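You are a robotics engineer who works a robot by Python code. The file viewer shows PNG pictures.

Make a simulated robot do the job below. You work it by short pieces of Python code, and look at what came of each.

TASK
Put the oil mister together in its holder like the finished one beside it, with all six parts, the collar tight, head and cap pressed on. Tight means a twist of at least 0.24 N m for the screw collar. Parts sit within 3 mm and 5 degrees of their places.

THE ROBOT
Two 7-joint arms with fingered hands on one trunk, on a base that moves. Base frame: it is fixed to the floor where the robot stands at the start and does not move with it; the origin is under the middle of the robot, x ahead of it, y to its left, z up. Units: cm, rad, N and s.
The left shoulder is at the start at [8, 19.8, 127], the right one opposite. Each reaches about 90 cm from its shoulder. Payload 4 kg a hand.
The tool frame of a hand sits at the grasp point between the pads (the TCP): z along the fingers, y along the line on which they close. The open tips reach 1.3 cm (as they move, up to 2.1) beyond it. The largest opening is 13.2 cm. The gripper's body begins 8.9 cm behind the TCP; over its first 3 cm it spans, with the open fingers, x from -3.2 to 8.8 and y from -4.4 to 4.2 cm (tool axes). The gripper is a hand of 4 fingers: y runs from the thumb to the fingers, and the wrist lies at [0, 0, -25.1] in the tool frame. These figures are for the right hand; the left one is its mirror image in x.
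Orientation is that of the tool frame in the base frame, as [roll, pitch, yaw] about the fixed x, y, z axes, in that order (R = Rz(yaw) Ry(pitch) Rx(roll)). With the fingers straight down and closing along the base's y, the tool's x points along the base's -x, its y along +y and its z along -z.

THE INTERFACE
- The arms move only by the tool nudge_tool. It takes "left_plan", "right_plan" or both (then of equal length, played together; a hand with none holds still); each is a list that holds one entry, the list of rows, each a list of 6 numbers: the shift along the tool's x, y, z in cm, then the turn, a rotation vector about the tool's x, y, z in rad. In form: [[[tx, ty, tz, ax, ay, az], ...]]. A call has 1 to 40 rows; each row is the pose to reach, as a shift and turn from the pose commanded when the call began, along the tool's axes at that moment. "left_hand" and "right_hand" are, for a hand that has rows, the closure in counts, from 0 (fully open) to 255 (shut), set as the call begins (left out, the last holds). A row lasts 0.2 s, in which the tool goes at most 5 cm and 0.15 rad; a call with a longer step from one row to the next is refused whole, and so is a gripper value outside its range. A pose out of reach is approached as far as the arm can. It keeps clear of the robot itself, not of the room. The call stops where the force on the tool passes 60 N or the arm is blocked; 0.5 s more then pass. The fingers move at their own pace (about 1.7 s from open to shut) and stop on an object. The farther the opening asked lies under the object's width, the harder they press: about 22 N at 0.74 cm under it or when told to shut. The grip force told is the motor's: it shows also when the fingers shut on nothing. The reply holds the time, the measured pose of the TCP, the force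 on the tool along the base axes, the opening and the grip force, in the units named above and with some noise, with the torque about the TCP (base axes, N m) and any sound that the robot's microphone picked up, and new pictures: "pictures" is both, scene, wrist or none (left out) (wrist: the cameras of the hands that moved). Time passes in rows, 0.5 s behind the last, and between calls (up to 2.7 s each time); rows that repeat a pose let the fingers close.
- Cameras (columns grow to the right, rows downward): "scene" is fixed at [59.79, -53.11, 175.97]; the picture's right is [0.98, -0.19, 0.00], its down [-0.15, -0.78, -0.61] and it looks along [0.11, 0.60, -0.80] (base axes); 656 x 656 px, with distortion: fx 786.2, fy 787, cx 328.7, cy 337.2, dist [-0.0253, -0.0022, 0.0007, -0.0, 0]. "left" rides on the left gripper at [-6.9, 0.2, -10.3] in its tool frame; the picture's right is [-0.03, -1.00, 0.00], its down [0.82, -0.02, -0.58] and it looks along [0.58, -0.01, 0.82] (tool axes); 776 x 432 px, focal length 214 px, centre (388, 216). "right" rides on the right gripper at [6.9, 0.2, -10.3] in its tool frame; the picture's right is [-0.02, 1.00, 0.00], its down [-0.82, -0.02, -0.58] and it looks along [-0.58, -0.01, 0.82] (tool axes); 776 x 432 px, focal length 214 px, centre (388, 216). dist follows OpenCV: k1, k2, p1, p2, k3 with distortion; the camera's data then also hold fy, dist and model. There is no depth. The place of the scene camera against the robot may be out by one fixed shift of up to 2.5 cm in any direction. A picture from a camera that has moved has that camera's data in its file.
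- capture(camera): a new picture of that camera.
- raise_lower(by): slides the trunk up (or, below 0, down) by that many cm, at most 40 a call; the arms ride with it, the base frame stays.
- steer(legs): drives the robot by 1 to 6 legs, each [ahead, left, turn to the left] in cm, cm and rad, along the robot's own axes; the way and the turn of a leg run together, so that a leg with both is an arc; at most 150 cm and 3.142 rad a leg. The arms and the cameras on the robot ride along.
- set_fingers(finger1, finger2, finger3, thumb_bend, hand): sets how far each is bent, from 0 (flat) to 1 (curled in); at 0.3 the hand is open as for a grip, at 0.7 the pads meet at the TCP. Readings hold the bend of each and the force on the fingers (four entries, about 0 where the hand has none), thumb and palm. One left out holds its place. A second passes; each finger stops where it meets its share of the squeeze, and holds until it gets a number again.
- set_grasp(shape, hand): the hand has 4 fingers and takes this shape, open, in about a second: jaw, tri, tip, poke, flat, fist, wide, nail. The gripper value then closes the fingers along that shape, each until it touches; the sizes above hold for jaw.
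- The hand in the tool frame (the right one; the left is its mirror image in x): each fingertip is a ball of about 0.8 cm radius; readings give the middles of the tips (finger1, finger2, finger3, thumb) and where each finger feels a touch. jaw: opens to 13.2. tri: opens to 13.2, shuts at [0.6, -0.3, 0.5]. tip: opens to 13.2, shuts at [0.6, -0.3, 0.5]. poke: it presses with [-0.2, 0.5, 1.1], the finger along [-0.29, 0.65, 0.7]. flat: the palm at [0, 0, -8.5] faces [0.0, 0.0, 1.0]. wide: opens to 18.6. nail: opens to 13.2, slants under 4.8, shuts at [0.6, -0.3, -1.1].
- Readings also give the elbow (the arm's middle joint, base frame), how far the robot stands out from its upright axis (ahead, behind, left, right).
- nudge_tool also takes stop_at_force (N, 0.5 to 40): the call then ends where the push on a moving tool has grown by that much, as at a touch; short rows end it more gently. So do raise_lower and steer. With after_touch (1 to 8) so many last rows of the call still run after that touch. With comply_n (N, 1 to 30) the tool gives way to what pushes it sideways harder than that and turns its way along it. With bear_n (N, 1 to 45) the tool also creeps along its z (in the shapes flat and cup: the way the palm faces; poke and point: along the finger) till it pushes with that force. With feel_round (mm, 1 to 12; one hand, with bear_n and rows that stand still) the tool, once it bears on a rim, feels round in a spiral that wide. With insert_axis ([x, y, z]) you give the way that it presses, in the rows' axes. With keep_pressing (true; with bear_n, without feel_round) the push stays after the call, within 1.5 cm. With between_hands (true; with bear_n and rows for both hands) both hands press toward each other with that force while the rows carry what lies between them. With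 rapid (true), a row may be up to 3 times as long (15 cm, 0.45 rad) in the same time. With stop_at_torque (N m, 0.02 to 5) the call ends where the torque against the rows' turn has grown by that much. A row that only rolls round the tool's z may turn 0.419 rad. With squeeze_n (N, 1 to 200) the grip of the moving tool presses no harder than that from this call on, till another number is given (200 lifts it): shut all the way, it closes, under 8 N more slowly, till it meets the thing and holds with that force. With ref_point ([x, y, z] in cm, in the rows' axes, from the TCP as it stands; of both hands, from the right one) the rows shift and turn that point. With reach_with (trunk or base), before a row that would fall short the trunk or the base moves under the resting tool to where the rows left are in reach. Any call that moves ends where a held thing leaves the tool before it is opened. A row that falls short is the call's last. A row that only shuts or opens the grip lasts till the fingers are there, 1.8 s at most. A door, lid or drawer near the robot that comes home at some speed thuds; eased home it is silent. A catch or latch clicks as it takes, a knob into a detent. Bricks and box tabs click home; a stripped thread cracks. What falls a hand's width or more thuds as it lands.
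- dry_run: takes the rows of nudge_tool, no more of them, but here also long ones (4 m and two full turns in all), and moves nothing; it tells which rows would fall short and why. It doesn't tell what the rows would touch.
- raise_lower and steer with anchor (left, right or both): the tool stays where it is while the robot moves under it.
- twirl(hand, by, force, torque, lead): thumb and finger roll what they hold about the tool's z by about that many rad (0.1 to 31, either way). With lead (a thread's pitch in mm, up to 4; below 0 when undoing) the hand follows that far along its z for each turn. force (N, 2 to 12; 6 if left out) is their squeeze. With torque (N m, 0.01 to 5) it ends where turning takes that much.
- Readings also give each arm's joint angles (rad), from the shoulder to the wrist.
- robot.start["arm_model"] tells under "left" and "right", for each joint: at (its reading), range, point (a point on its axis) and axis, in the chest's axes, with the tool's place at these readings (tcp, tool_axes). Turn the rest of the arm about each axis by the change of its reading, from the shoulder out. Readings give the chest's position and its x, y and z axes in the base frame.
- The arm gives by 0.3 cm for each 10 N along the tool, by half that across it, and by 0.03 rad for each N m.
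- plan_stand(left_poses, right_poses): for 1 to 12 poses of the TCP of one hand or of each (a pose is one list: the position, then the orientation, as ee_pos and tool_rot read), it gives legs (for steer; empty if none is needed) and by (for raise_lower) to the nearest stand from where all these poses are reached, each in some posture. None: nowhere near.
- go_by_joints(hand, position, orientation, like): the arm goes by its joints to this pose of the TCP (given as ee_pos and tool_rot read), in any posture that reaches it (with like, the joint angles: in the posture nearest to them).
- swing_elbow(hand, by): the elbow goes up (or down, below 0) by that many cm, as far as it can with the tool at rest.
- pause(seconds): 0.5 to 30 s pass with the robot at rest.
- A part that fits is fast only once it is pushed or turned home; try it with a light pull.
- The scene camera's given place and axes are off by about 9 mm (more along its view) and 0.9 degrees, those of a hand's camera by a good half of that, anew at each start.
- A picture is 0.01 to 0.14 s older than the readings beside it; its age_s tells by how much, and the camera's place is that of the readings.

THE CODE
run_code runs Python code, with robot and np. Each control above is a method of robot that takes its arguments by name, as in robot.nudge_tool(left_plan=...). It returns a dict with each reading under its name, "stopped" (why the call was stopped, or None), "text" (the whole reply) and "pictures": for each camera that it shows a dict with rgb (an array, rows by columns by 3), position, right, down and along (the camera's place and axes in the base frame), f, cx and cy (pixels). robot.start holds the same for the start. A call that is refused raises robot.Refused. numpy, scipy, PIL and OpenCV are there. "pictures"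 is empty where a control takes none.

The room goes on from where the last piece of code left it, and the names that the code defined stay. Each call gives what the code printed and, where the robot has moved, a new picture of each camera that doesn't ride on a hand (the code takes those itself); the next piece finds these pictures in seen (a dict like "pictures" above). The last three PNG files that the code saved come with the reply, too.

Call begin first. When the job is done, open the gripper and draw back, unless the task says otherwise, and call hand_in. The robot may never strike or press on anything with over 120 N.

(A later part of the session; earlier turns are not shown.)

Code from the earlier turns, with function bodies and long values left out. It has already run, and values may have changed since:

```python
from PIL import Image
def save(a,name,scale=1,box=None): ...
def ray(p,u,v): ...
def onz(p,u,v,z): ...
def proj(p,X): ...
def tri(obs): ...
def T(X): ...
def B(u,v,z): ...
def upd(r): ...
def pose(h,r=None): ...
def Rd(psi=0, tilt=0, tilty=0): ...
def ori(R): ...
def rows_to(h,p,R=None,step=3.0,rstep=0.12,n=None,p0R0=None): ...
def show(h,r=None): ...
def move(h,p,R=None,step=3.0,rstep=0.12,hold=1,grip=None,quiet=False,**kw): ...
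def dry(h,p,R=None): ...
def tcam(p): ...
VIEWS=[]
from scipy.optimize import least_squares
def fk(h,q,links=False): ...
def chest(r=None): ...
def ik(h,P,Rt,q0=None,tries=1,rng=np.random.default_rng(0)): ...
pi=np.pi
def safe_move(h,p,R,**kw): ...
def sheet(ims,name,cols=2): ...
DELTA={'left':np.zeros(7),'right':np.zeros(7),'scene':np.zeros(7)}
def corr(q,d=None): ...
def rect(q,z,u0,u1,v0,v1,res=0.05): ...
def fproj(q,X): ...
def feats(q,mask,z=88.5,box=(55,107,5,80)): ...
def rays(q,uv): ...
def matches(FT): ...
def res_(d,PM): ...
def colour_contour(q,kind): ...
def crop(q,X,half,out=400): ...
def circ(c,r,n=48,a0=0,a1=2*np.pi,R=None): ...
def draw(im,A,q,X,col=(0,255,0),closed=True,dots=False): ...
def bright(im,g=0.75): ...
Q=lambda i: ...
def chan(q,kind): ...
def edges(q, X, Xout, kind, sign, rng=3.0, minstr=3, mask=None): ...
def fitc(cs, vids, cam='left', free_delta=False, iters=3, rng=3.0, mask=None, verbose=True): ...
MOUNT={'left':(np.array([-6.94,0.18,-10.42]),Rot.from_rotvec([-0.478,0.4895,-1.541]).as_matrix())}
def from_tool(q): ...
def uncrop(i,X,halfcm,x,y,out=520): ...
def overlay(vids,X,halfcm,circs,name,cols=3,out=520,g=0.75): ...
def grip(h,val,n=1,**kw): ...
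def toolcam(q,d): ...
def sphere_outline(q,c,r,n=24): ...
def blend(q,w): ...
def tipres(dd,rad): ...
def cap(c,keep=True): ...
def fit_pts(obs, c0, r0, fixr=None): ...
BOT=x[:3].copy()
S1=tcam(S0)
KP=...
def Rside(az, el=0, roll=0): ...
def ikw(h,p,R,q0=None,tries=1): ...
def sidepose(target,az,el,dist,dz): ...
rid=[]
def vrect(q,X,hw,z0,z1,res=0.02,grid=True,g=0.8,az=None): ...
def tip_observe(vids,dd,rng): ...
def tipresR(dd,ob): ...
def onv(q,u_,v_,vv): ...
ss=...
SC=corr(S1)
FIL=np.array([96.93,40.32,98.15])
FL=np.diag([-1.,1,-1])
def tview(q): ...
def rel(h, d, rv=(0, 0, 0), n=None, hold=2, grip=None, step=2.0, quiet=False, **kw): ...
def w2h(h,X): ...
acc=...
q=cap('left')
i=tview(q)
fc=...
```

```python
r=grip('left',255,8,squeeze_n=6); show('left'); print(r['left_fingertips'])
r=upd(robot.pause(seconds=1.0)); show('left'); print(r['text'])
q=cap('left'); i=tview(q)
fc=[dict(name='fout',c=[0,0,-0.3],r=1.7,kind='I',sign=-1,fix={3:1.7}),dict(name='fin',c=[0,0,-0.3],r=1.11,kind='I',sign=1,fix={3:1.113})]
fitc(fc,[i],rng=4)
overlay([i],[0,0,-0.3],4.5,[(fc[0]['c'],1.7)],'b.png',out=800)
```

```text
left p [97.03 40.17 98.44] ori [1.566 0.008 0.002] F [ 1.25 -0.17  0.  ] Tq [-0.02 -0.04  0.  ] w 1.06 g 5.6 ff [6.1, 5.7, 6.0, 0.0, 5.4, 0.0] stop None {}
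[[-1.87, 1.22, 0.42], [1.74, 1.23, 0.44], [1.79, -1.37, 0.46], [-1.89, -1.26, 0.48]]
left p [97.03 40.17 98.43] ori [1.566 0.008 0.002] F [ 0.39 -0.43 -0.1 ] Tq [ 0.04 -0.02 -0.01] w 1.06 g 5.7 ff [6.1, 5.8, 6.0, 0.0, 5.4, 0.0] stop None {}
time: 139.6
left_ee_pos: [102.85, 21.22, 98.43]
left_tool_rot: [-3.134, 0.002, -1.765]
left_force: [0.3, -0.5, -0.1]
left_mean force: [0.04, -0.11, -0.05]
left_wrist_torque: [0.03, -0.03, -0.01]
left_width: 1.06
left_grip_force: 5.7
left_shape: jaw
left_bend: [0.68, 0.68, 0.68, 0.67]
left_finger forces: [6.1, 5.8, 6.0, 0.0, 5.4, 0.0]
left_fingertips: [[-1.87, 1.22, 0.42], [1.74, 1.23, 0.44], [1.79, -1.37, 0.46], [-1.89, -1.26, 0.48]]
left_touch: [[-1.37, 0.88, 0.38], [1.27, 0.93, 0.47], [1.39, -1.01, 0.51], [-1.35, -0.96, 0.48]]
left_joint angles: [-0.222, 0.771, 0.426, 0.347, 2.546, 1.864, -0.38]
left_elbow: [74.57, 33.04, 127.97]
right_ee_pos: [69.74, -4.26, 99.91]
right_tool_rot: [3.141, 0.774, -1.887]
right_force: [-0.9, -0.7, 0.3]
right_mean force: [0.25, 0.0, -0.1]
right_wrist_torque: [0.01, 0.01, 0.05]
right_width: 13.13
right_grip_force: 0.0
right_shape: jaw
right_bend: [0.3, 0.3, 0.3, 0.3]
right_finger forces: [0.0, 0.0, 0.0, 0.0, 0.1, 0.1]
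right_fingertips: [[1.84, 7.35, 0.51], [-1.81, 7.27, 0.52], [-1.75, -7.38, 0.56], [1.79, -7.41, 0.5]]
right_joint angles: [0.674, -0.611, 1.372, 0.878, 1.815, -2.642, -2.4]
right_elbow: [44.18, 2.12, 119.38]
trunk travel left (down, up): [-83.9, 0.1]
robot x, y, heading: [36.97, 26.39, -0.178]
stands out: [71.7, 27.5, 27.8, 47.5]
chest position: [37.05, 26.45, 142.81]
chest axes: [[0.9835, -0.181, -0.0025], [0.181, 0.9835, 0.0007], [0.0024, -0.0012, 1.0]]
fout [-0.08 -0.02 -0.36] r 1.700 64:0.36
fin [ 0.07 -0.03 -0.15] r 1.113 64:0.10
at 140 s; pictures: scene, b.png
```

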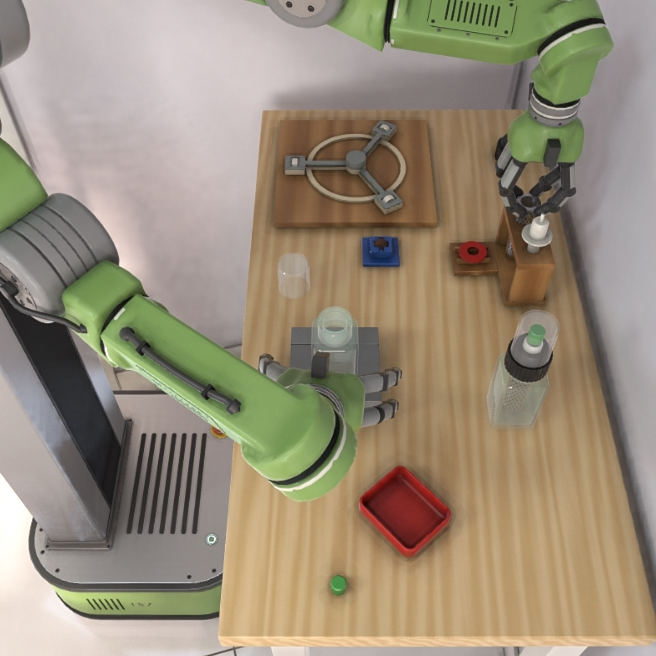

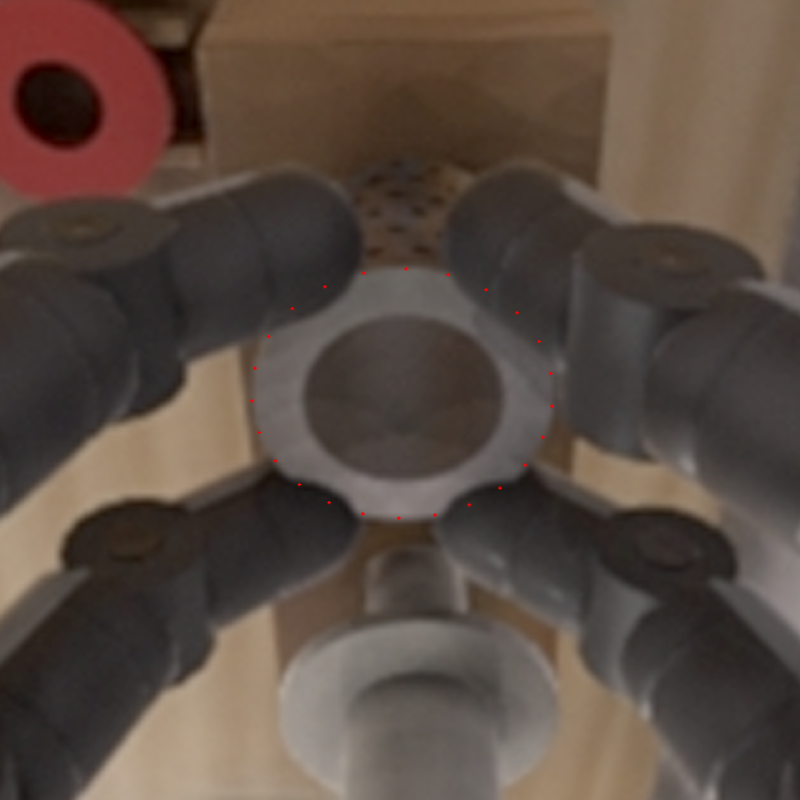

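```python
def relw(h,d,rv=(0,0,0),**kw):
    p,R=pose(h); return rel(h,FL@R.T@np.array(d,float),FL@R.T@np.array(rv,float),**kw)
relw('left',[0,0,3],step=0.8,stop_at_force=6)
q=cap('left'); i=tview(q); fitc(fc,[i],rng=3)
r=relw('left',[0,0,7],step=1.0,stop_at_force=6)
if not r['stopped']:
    r=relw('left',[0,0,4.5],step=1.5)
q=cap('left'); i=tview(q); fitc(fc,[i],rng=3)
qr=cap('right'); save(qr['rgb'][::-1,::-1],'a.png',1.5); save(q['rgb'],'b.png',1.5)
```

```text
left p [ 97.1   40.26 101.49] ori [1.566 0.008 0.002] F [ 0.45 -0.22 -0.1 ] Tq [-0.04  0.03  0.  ] w 1.06 g 6.1 ff [6.2, 5.8, 6.1, 0.1, 5.5, 0.0] stop None {}
fout [-0.07 -0.   -0.34] r 1.700 66:0.19
fin [ 0.08 -0.03 -0.13] r 1.113 66:0.09
left p [ 97.24  40.33 108.38] ori [1.566 0.008 0.002] F [-0.31  0.55 -0.2 ] Tq [ 0.01 -0.01 -0.01] w 1.06 g 6.7 ff [6.3, 6.0, 6.2, 0.0, 5.4, 0.1] stop None {}
left p [ 97.17  40.19 112.94] ori [1.566 0.008 0.002] F [ 0.13 -0.69 -1.  ] Tq [0.03 0.03 0.05] w 1.06 g 6.2 ff [6.5, 5.9, 6.4, 0.0, 5.6, 0.0] stop None {}
fout [-0.2   0.09 -0.66] r 1.700 68:0.47
fin [ 0.09 -0.03 -0.13] r 1.113 68:0.11
at 146 s; pictures: scene, a.png, b.png
```

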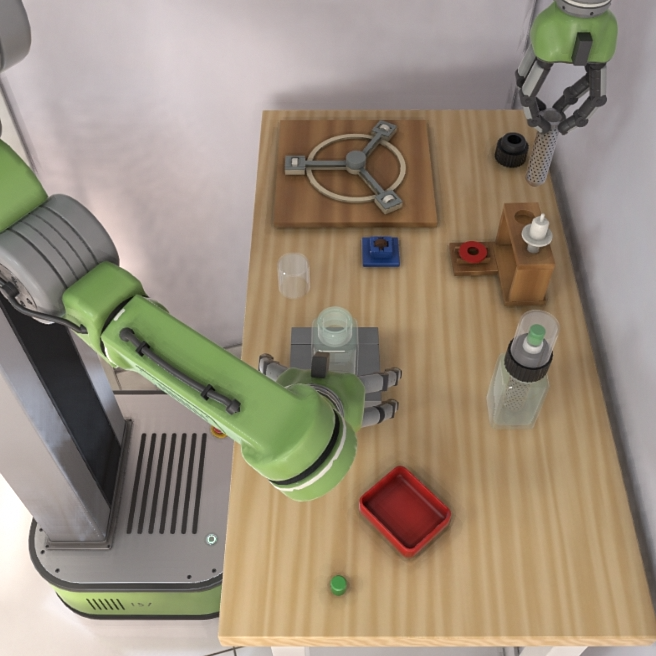

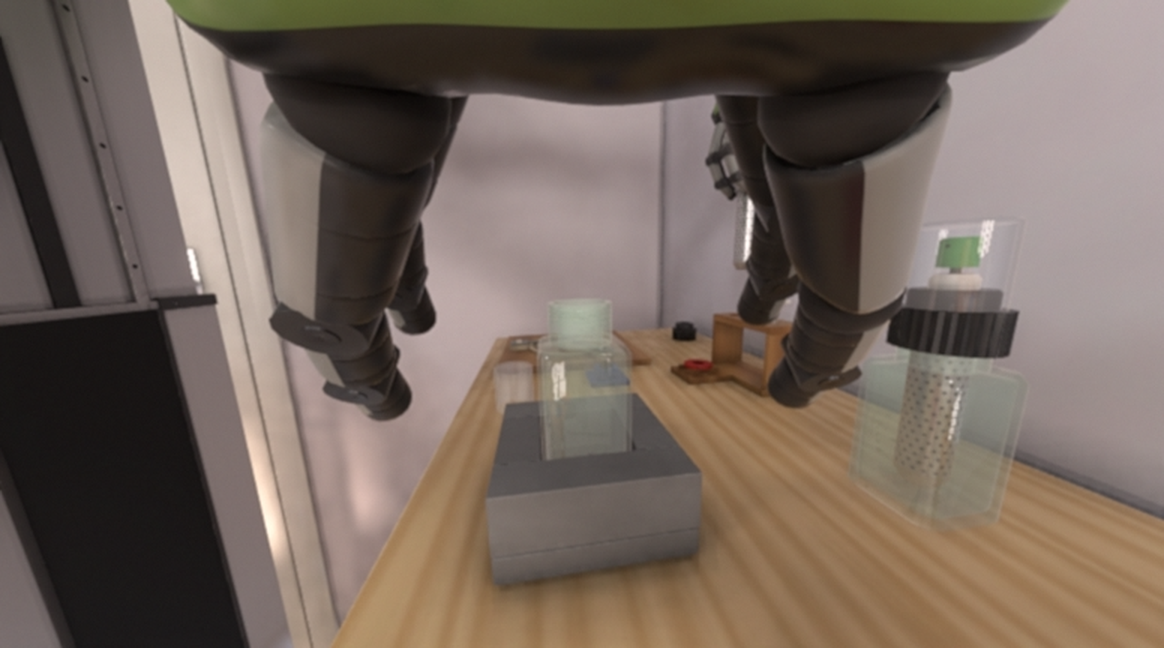

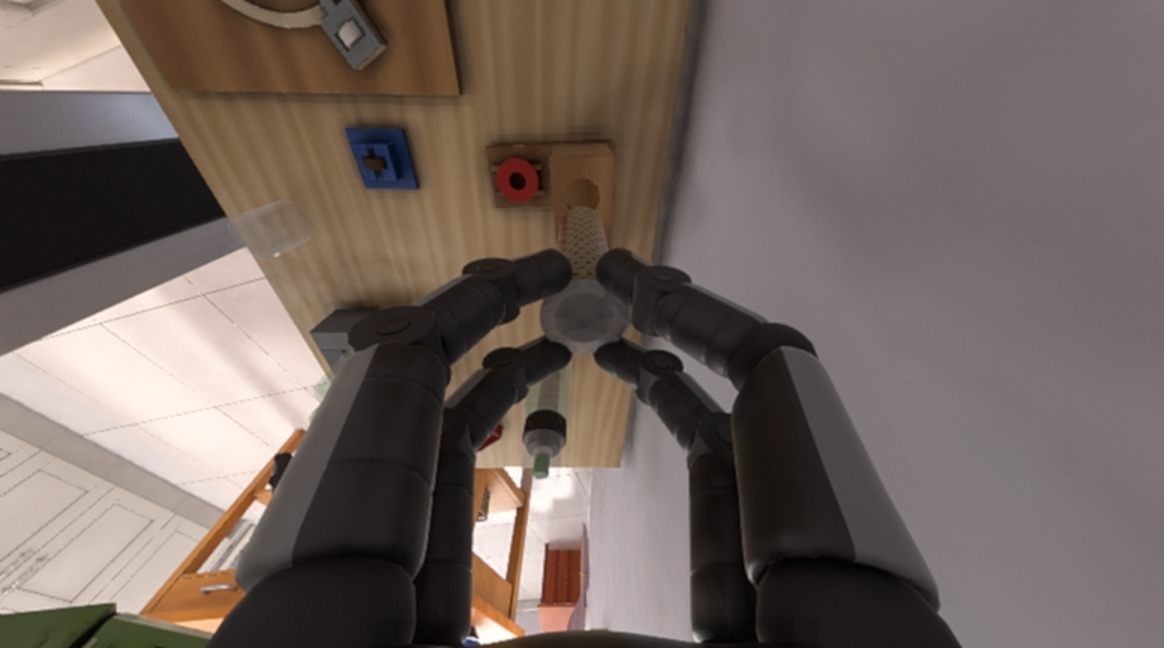

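```python
PSI=pi-0.12
safe_move('left',[86,40,113.2],Rd(pi/2+0.5),quiet=True,step=2)
safe_move('left',[74,25,113.2],Rd(PSI),quiet=True,step=2)
safe_move('left',[70.15,17.5,113],Rd(PSI),hold=3,step=1.5); upd(robot.pause(seconds=0.5))
def look2(z0=96,z1=116,zc=None,half=4.5,res=0.02,name='a.png',circs=()):
    ql=cap('left'); qr=cap('right')
    im,e=vrect(corr(qr),BOT,5,z0,z1,res)
    H=im.shape[0]; qq=corr(ql); X=BOT if zc is None else np.r_[BOT[:2],zc]
    im2,A=crop(qq,X,half*213/((X-qq['position'])@qq['along']),H); im2=bright(im2)
    for c in circs: draw(im2,A,qq,circ(c[0],c[1],24),(255,0,0),dots=True)
    Image.fromarray(np.hstack([im,im2])).save(name); return ql,qr
ql,qr=look2(circs=[(BOT,2.12),(BOT,1.47)],half=6,zc=103)
```

```text
left p [ 70.16  17.55 112.72] ori [ 3.022 -0.003 -0.004] F [ 0.59 -0.4  -0.5 ] Tq [ 0.03 -0.01 -0.01] w 1.04 g 5.8 ff [6.9, 6.5, 6.6, 0.1, 5.9, 0.0] stop None {}
at 154 s; pictures: scene, a.png
```

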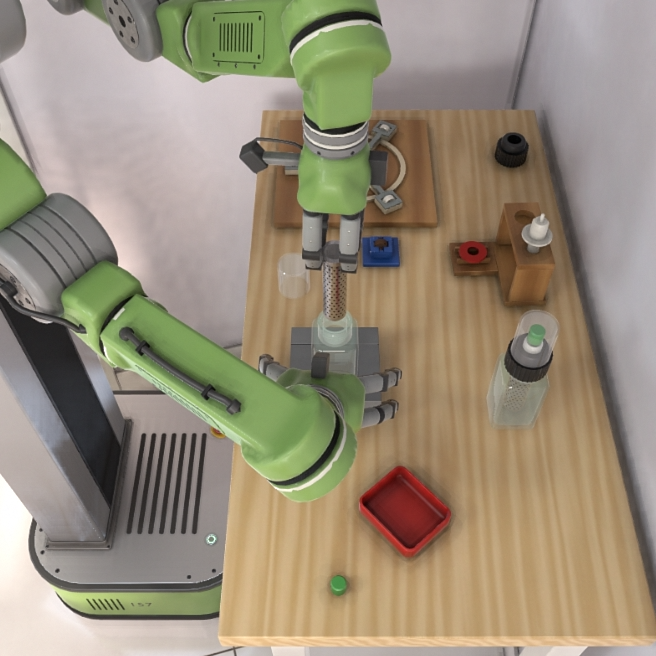

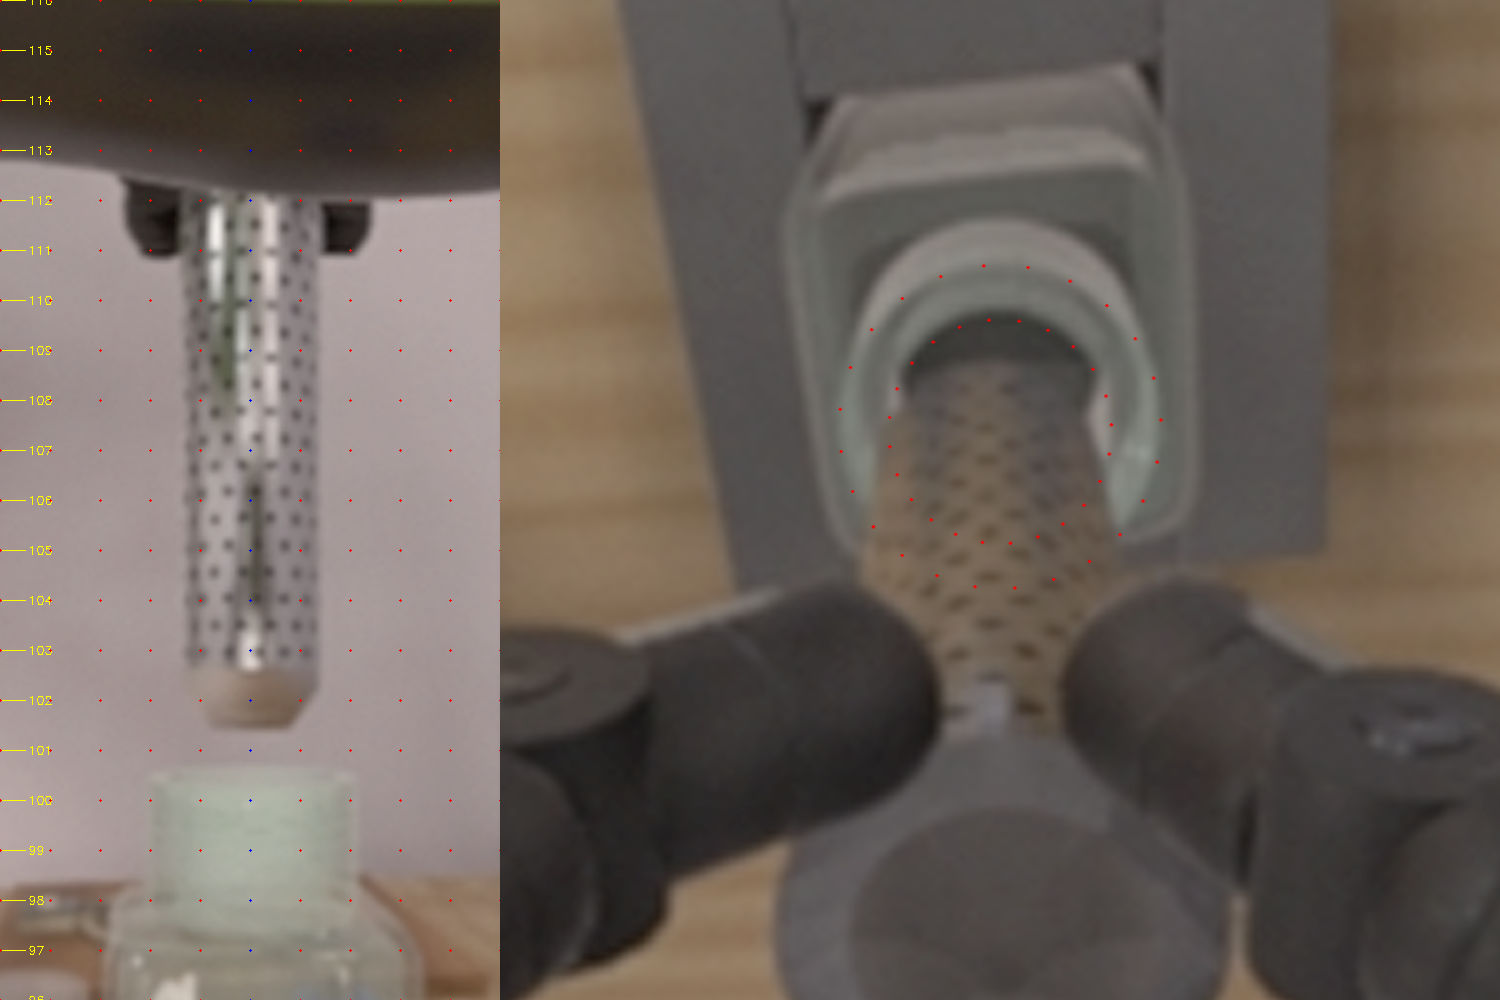

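```python
r=relw('left',[0.02,0,-4],step=0.5,stop_at_force=3)
if not r['stopped']:
    r=relw('left',[0,0,-6.3],step=0.6,stop_at_force=3)
ql,qr=look2(z0=90,z1=108,circs=[(BOT,2.12)],half=5)
```

```text
left p [ 70.13  17.6  108.87] ori [ 3.023  0.004 -0.001] F [-0.18 -0.14 -0.4 ] Tq [-0.01  0.02 -0.04] w 1.04 g 5.8 ff [7.0, 6.4, 6.8, 0.1, 6.2, 0.0] stop None {}
left p [ 70.13  17.48 102.57] ori [3.023 0.004 0.   ] F [-0.32 -0.47  0.1 ] Tq [0.04 0.01 0.04] w 1.04 g 6.0 ff [7.1, 6.5, 6.8, 0.1, 6.2, 0.1] stop None {}
at 160 s; pictures: scene, a.png
```

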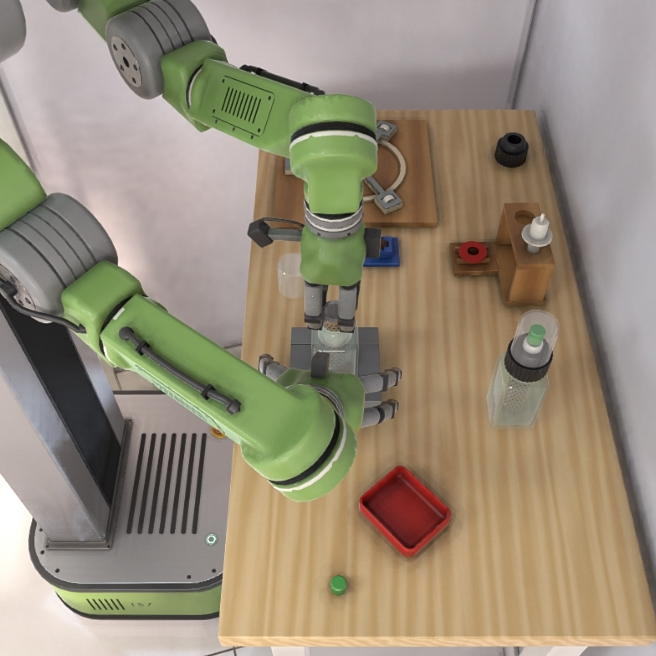

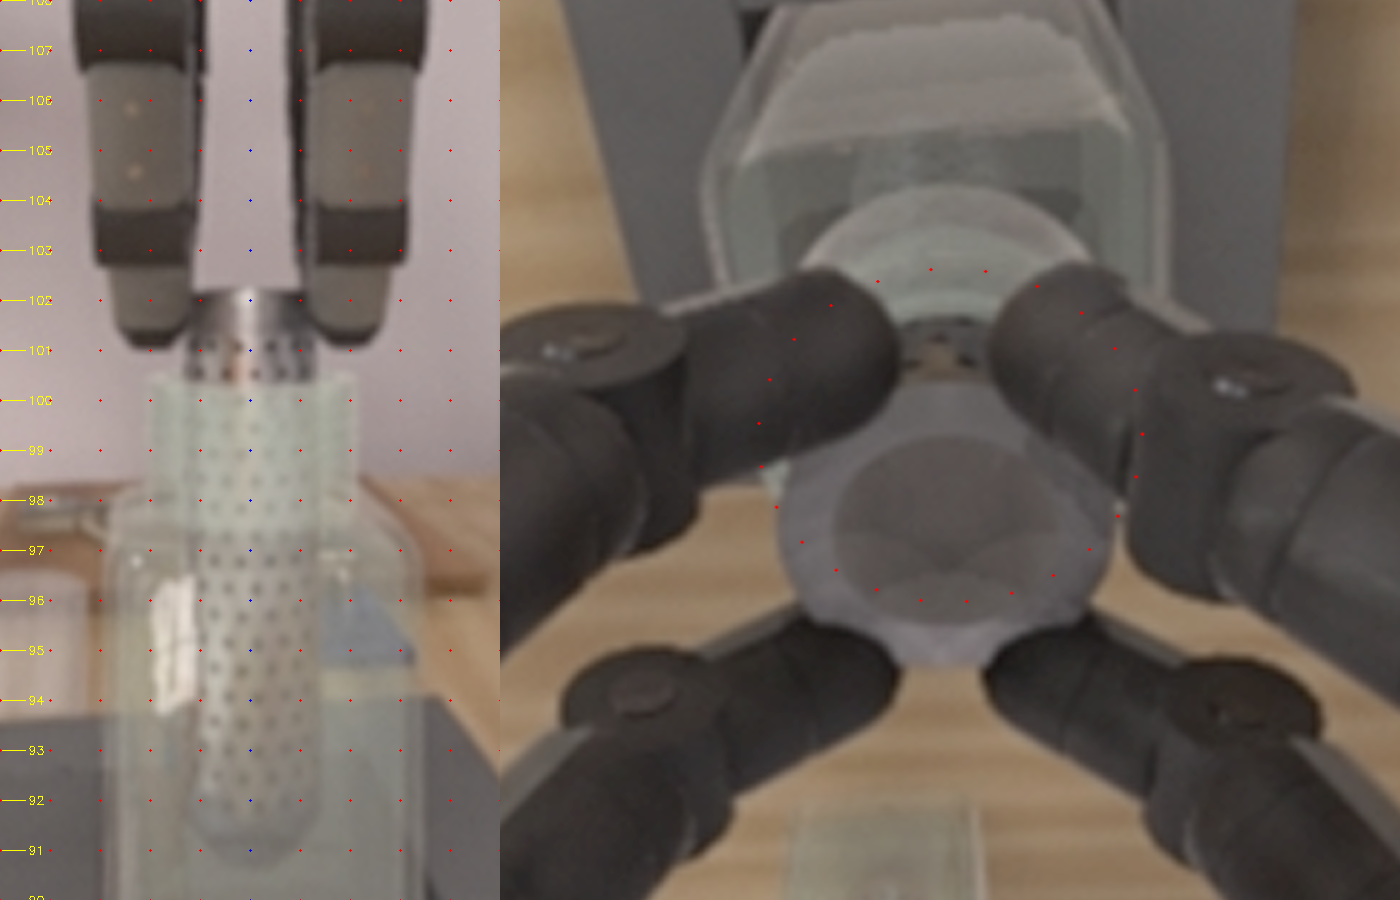

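```python
r=relw('left',[0.04,0,-0.6],step=0.15,stop_at_force=2)
r=grip('left',190,3); show('left'); print([l for l in r['text'].split('\n') if not l.startswith(('left_','right_','chest','robot','stands','trunk'))])
relw('left',[0,0,2.5],step=1)
ql,qr=look2(z0=88,z1=106,circs=[(BOT,2.12),(BOT,1.7)],half=4)
```

```text
left p [ 70.14  17.42 101.82] ori [ 3.023  0.004 -0.001] F [-0.74  0.16 -0.2 ] Tq [0.   0.04 0.01] w 1.04 g 5.6 ff [7.2, 6.7, 6.8, 0.0, 6.2, 0.0] stop None {}
left p [ 70.14  17.42 101.84] ori [ 3.023  0.004 -0.001] F [-0.3  -0.57 -0.3 ] Tq [0.   0.   0.02] w 3.36 g 0.0 ff [0.0, 0.0, 0.1, 0.1, 0.0, 0.0] stop None {}
['time: 162.4', "left joints allow a turn about the tool's z of: [4.538, -1.92]"]
left p [ 70.15  17.48 104.43] ori [ 3.023  0.006 -0.001] F [-0.84  0.14  0.4 ] Tq [ 0.02 -0.03 -0.02] w 3.36 g 0.0 ff [0.0, 0.0, 0.0, 0.0, 0.0, 0.0] stop None {}
at 164 s; pictures: scene, a.png
```

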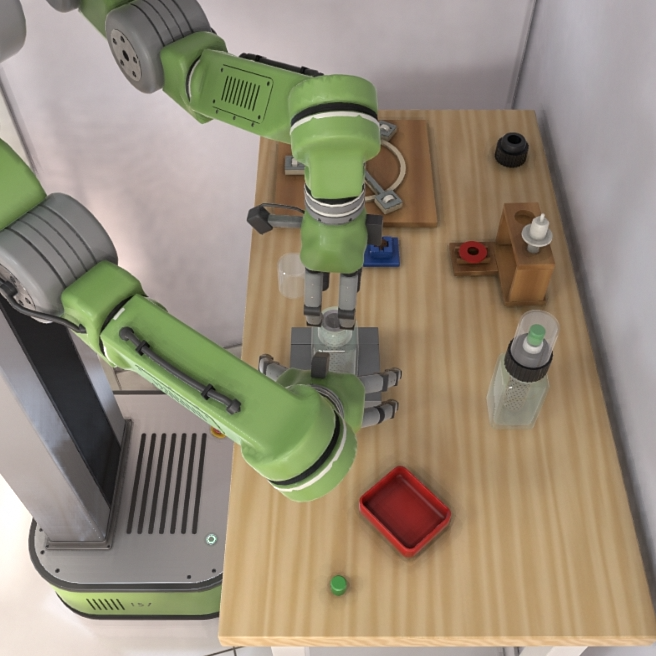

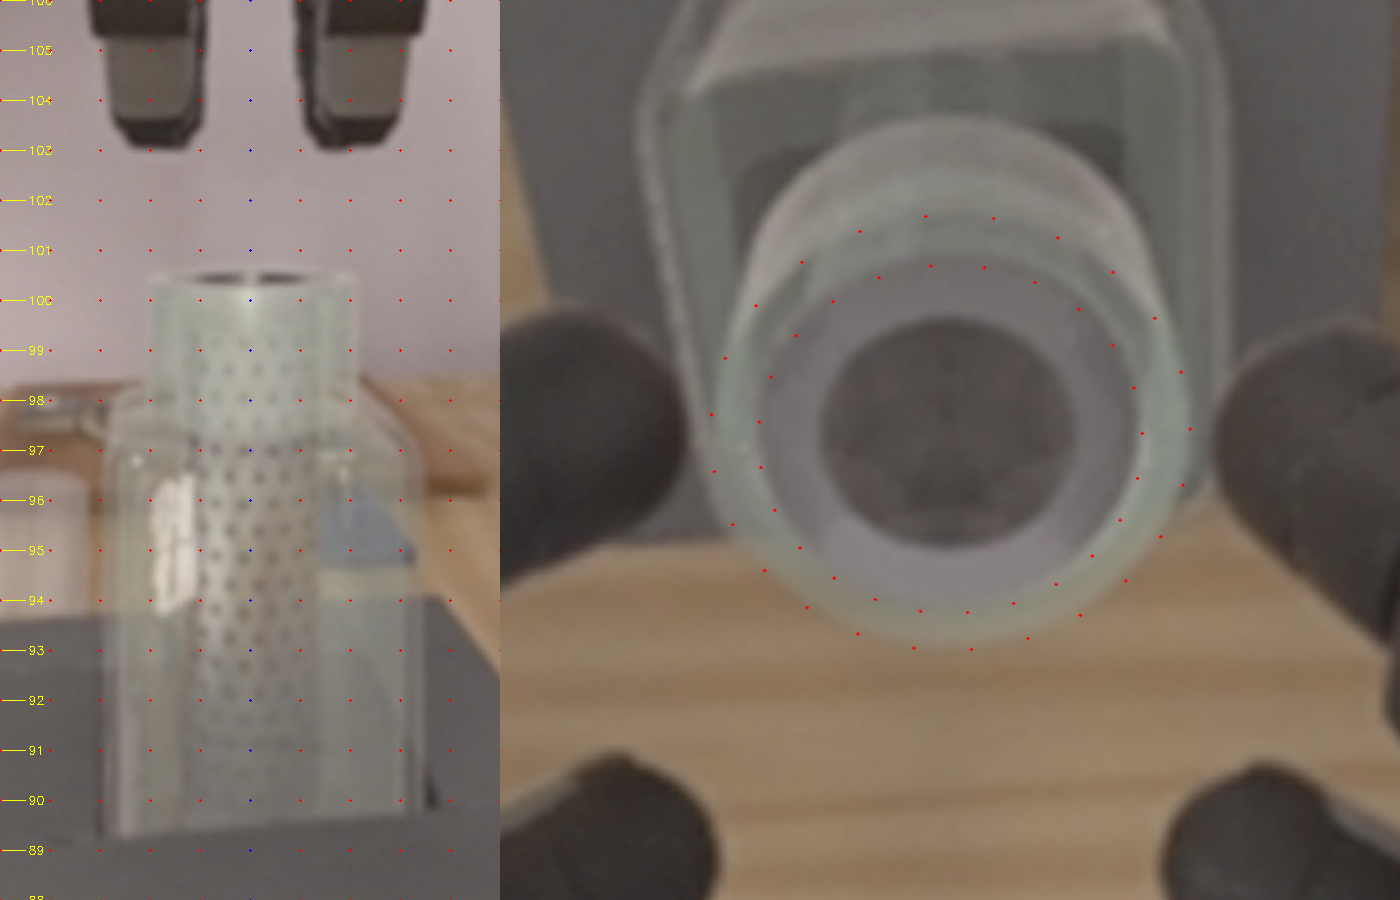

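```python
bf_=[dict(name='fin',c=BOT,r=1.09,kind='I',sign=1,fix={2:100.45})]
fitc(bf_,[ql['id']],rng=3)
i=tview(ql); fc=[dict(name='fin',c=w2h('left',BOT),r=1.09,kind='I',sign=1,fix={2:-3.95})]; fitc(fc,[i],rng=3)
safe_move('left',[72,22,108],Rd(pi),quiet=True,grip=150)
safe_move('left',[86,39,104],Rd(pi),quiet=True)
GAS=np.array([90.64,40.1,88.3])
safe_move('left',[88.85,40.1,92.5],Rd(pi),hold=3,step=1.5,stop_at_force=6); upd(robot.pause(seconds=0.5))
q=cap('left'); gv=q['id']
gc=[dict(name='ghole',c=GAS,r=0.8,kind='R',sign=1,fix={2:88.3}),dict(name='gout',c=GAS,r=2.1,kind='RG',sign=-1,fix={3:2.1})]
fitc(gc,[gv],rng=4)
save(bright(q['rgb']),'a.png',1.5)
im,_=rect(Q(gv),88.0,85,97,34,46,0.015); im2,_=vrect(Q(rid[-1]),GAS,6,82,94,0.015); sheet([bright(im),im2],'b.png')
```

```text
fin [ 70.08  17.49 100.45] r 1.132 74:0.08
fin [ 0.15 -0.01 -3.95] r 1.120 76:0.09
left p [88.93 40.14 92.38] ori [-3.135  0.003 -0.001] F [ 0.27 -0.36 -0.7 ] Tq [-0.01  0.03 -0.01] w 5.33 g 0.0 ff [0.0, 0.0, 0.0, 0.1, 0.1, 0.0] stop None {}
ghole [90.63 40.07 88.3 ] r 0.826 77:0.11
gout [90.74 40.07 88.01] r 2.100 77:0.38
at 173 s; pictures: scene, a.png, b.png
```

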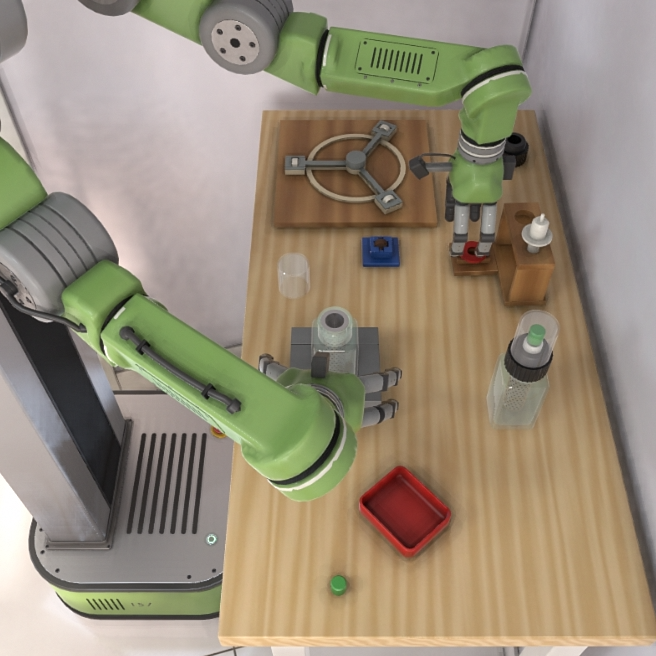

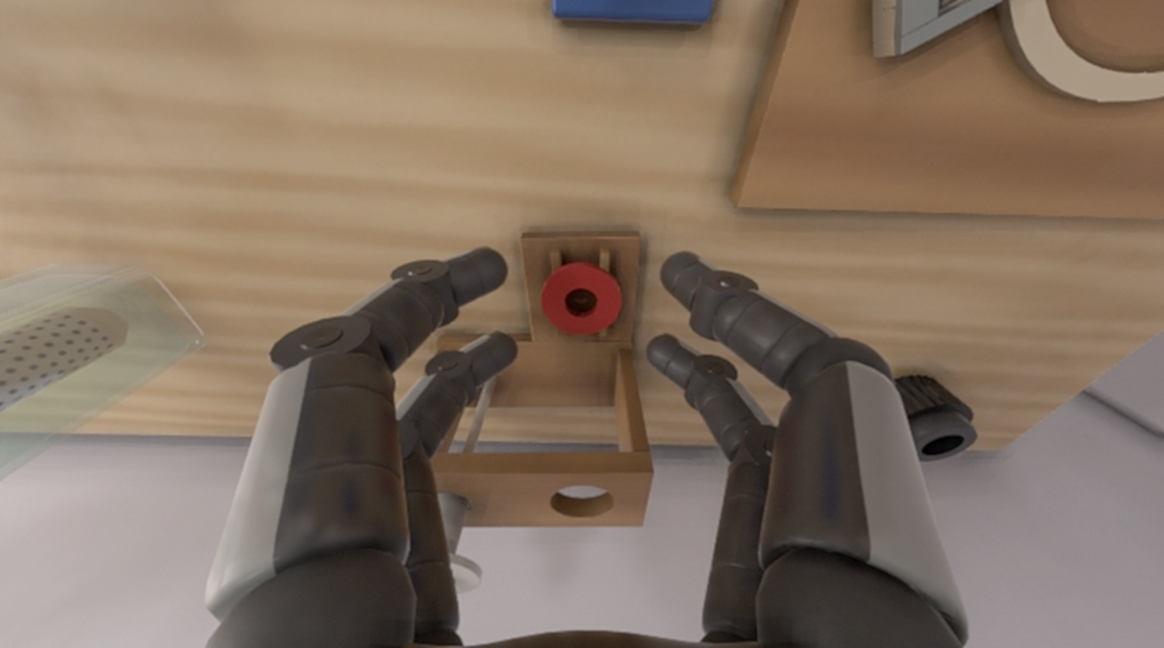

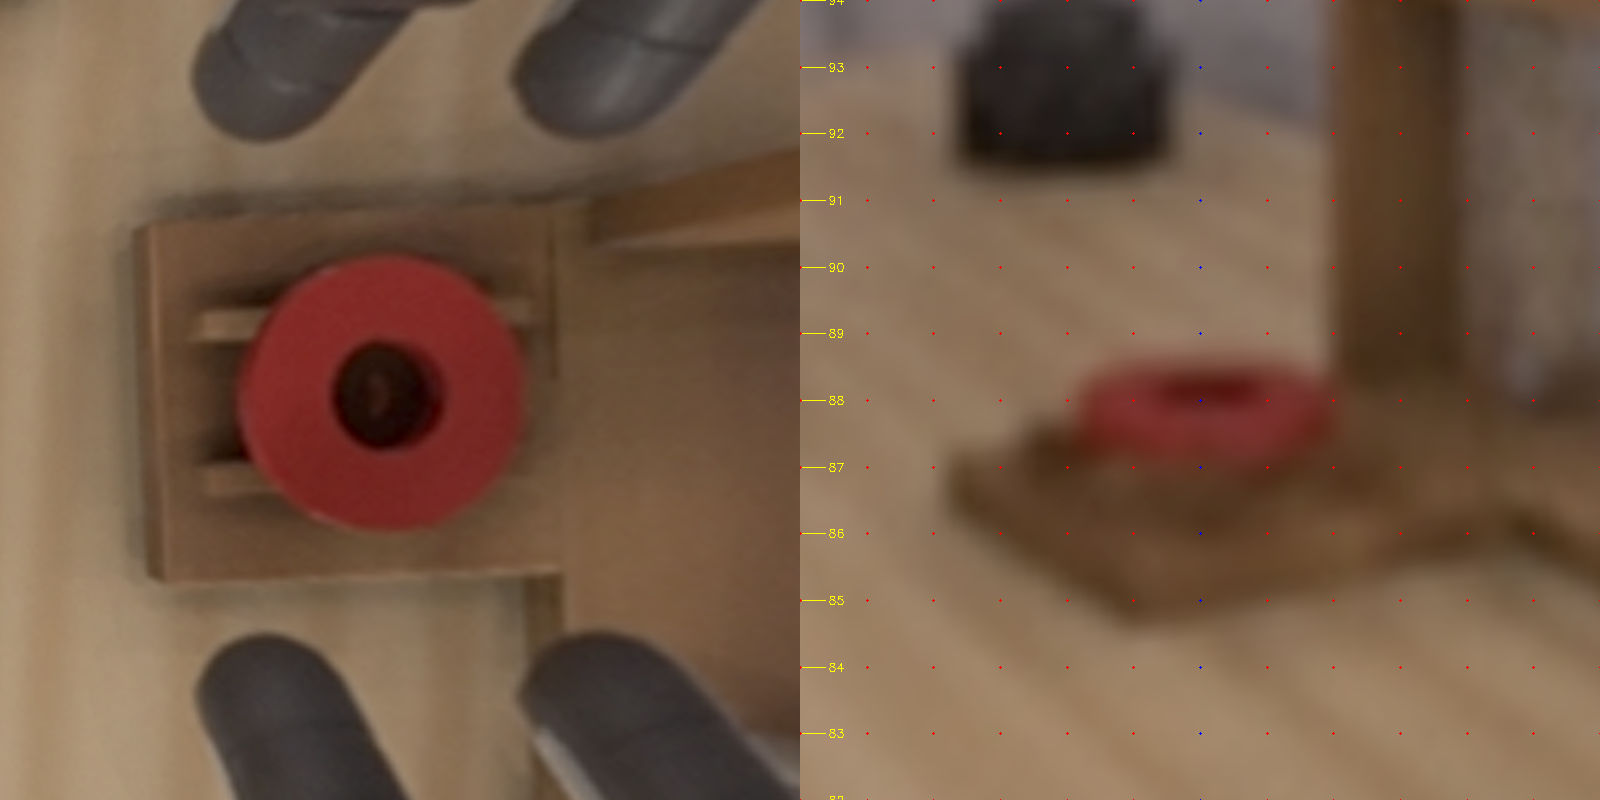

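```python
i=tview(VIEWS[gv]); 
def fit_half(i,c,r,kind,sign,a0,a1,rng=3):
    q=Q(i); X=circ(c,r,30,a0,a1); e,nr,ok=edges(q,X,circ(c,r*1.05,30,a0,a1),kind,sign,rng,2); return [(q,)+tuple(x) for x in e[ok]]
c=w2h('left',[90.68,40.09,88.25]); print(c)
# camera side is +x' in the hand frame; far half has angles pi/2..3pi/2
ob=fit_half(i,c,2.05,'RG',-1,pi*0.45,pi*1.55)
print(fit_pts(ob,c,2.05,fixr=2.05))
ob=fit_half(i,c-[0,0,0.4],2.05,'RG',-1,-pi*0.4,pi*0.4)
print(fit_pts(ob,c-[0,0,0.4],2.05,fixr=2.05))
rel('left',[c[0]+1.8,c[1],-2.5],step=1,stop_at_force=4)
r=rel('left',[0,0,c[2]+2.5+0.52-0.12],step=0.25,stop_at_force=2.5)
q=cap('left'); i=tview(q)
c=np.array([-1.8,0,-0.4]); ob=fit_half(i,c,2.05,'RG',-1,pi*0.45,pi*1.55); x,e=fit_pts(ob,c,2.05,fixr=2.05); print(x,e)
overlay([i],[-1.0,0,-0.4],5,[(c,2.05,(0,255,0)),(c,0.85,(0,255,0))],'b.png',out=900)
```

```text
[-1.72  0.06 -4.12]
(array([-1.75,  0.05, -4.27,  2.05]), np.float64(0.06599663548115903))
(array([-1.81,  0.09, -4.77,  2.05]), np.float64(0.15869690740611278))
left p [88.79 40.11 89.95] ori [-3.135  0.001 -0.001] F [-0.11  0.59  0.2 ] Tq [-0.03 -0.03  0.01] w 5.33 g 0.1 ff [0.1, 0.0, 0.0, 0.0, 0.0, 0.1] stop None {}
left p [88.83 40.19 88.68] ori [-3.135  0.001 -0.001] F [0.14 0.33 0.1 ] Tq [ 0.01  0.   -0.03] w 5.33 g 0.1 ff [0.0, 0.1, 0.1, 0.0, 0.0, 0.1] stop None {}
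[-1.89  0.04 -0.41  2.05] 0.10788773554334907
at 176 s; pictures: scene, b.png
```

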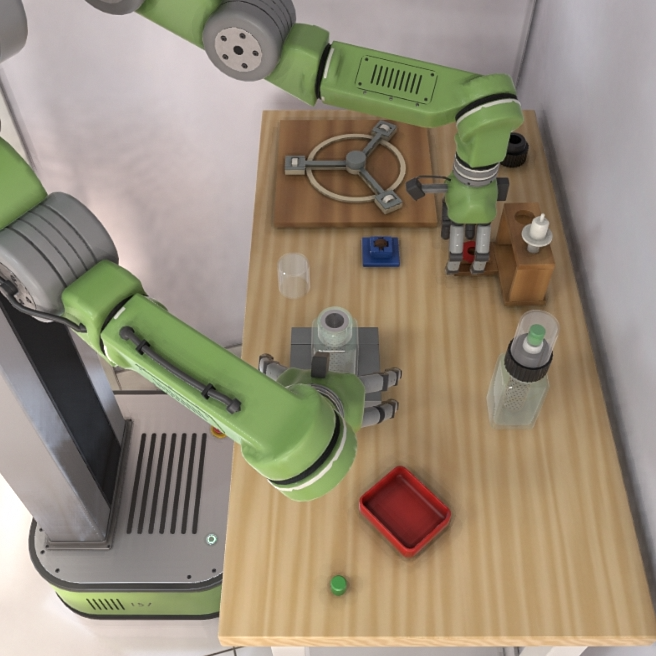

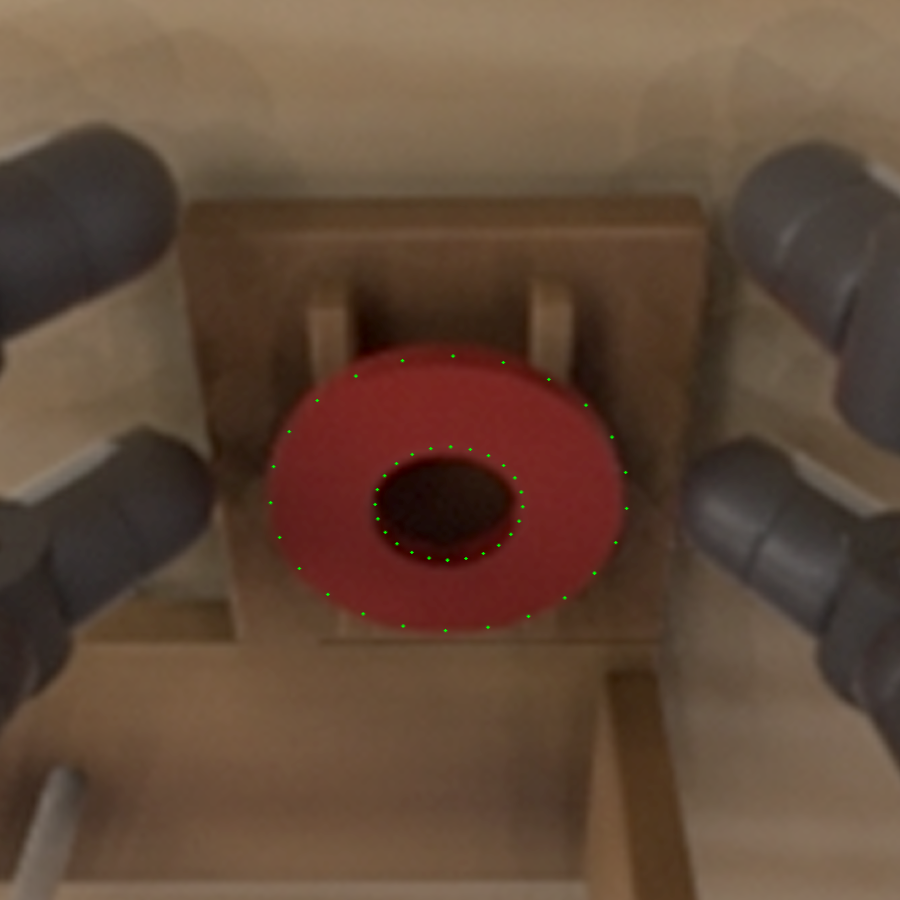

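```python
rel('left',[-0.09,0.04,-0.04],squeeze_n=6,quiet=True)
r=upd(robot.set_fingers(finger2=0.7,finger3=0.7,hand='left')); show('left'); print(r['left_fingertips'],r.get('left_touch'),r['left_bend'])
r=upd(robot.pause(seconds=1.5)); show('left'); print(r['left_fingertips'],r.get('left_touch'),r['left_bend'])
q=cap('left'); i=tview(q)
overlay([i],[-1.0,0,-0.4],5,[(c,2.05,(0,255,0)),(c,0.85,(0,255,0))],'b.png',out=900)
```

```text
left p [88.97 40.03 88.63] ori [-3.135  0.003 -0.001] F [-0.61 -0.01  0.4 ] Tq [0.04 0.01 0.  ] w 5.47 g 1.2 ff [0.1, 0.7, 1.6, 0.0, 0.0, 0.1] stop None {}
[[-1.78, 3.47, 0.52], [1.81, 3.07, 0.79], [1.7, -2.98, 0.83], [-1.8, -3.51, 0.51]] [None, [1.37, 3.01, 1.7], [1.97, -2.93, 1.62], None] [0.54, 0.56, 0.56, 0.54]
left p [88.96 39.99 88.63] ori [-3.135  0.003 -0.001] F [-0.21  0.57  1.5 ] Tq [ 0.01 -0.02 -0.02] w 5.47 g 1.6 ff [0.1, 1.4, 2.1, 0.0, 0.1, 0.1] stop None {}
[[-1.78, 3.47, 0.52], [1.79, 2.86, 0.74], [1.7, -2.98, 0.83], [-1.8, -3.51, 0.51]] [None, [1.36, 3.04, 1.68], [2.07, -3.01, 1.59], None] [0.54, 0.56, 0.56, 0.54]
at 180 s; pictures: scene, b.png
```

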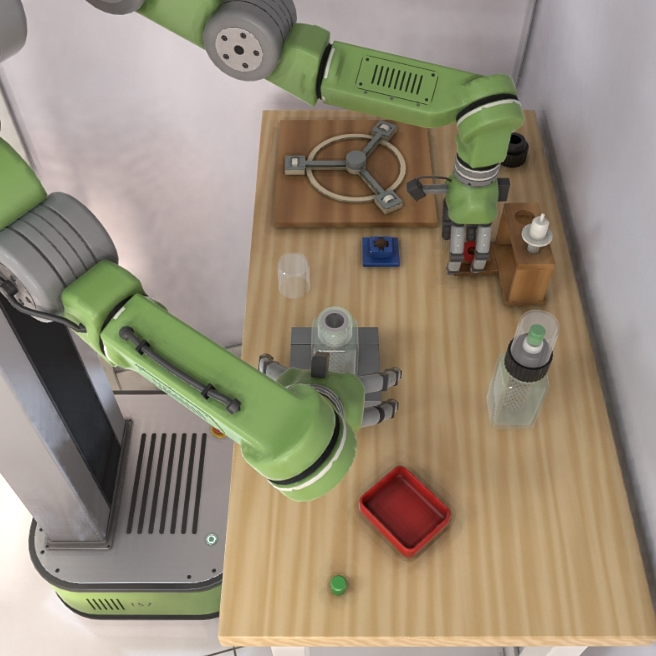

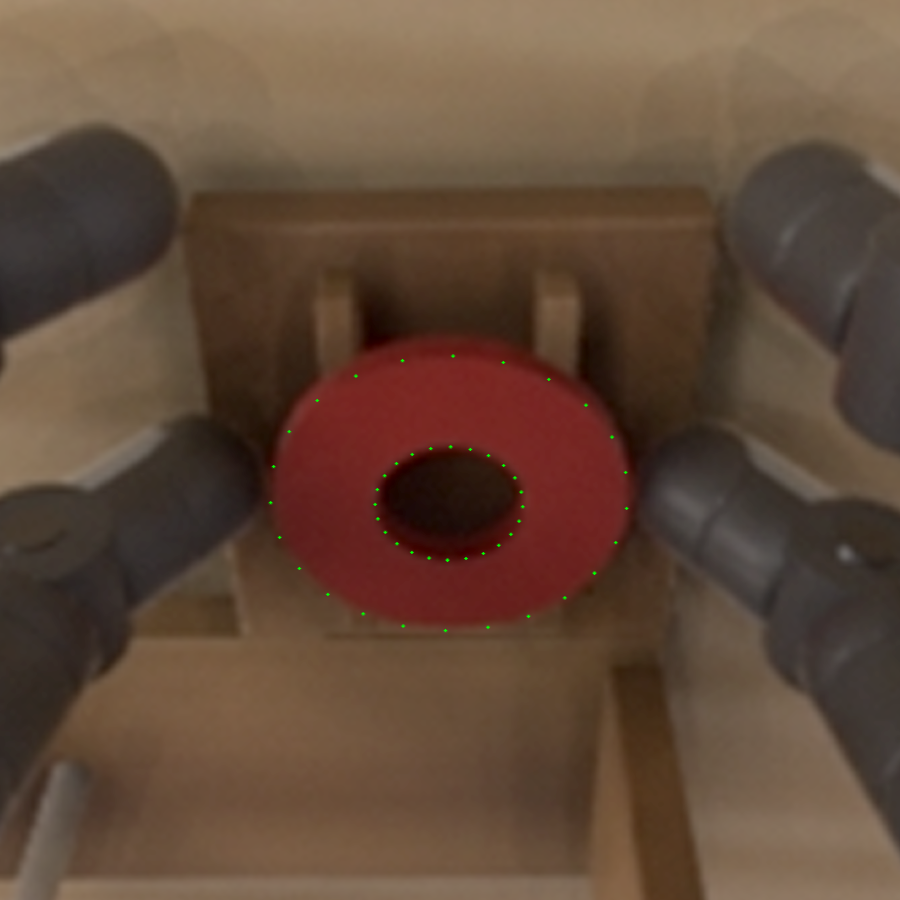

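```python
rel('left',[0,-0.03,0.25],hold=4)
r=upd(robot.pause(seconds=1.5)); show('left'); print(r['left_fingertips'],r.get('left_touch'),r['left_bend'])
q=cap('left'); i=tview(q); c=np.array([-1.8,0,-0.62])
overlay([i],[-1.0,0,-0.4],5,[(c,2.05,(0,255,0)),(c,0.85,(0,255,0))],'b.png',out=900)
```

```text
left p [88.89 40.14 88.82] ori [-3.135  0.003 -0.001] F [ 0.22 -0.06 -1.1 ] Tq [0.02 0.02 0.02] w 5.47 g 0.2 ff [0.0, 0.3, 0.3, 0.1, 0.0, 0.0] stop None {}
left p [88.9  40.17 88.77] ori [-3.135  0.003 -0.001] F [ 0.19 -0.47  0.  ] Tq [ 0.02  0.   -0.01] w 5.47 g 1.4 ff [0.2, 1.0, 1.2, 0.0, 0.0, 0.0] stop None {}
[[-1.78, 3.47, 0.52], [1.8, 2.77, 0.81], [1.77, -2.69, 0.74], [-1.8, -3.51, 0.51]] [None, [1.85, 2.14, 0.81], [1.73, -2.03, 0.74], None] [0.54, 0.57, 0.58, 0.54]
at 183 s; pictures: scene, b.png
```

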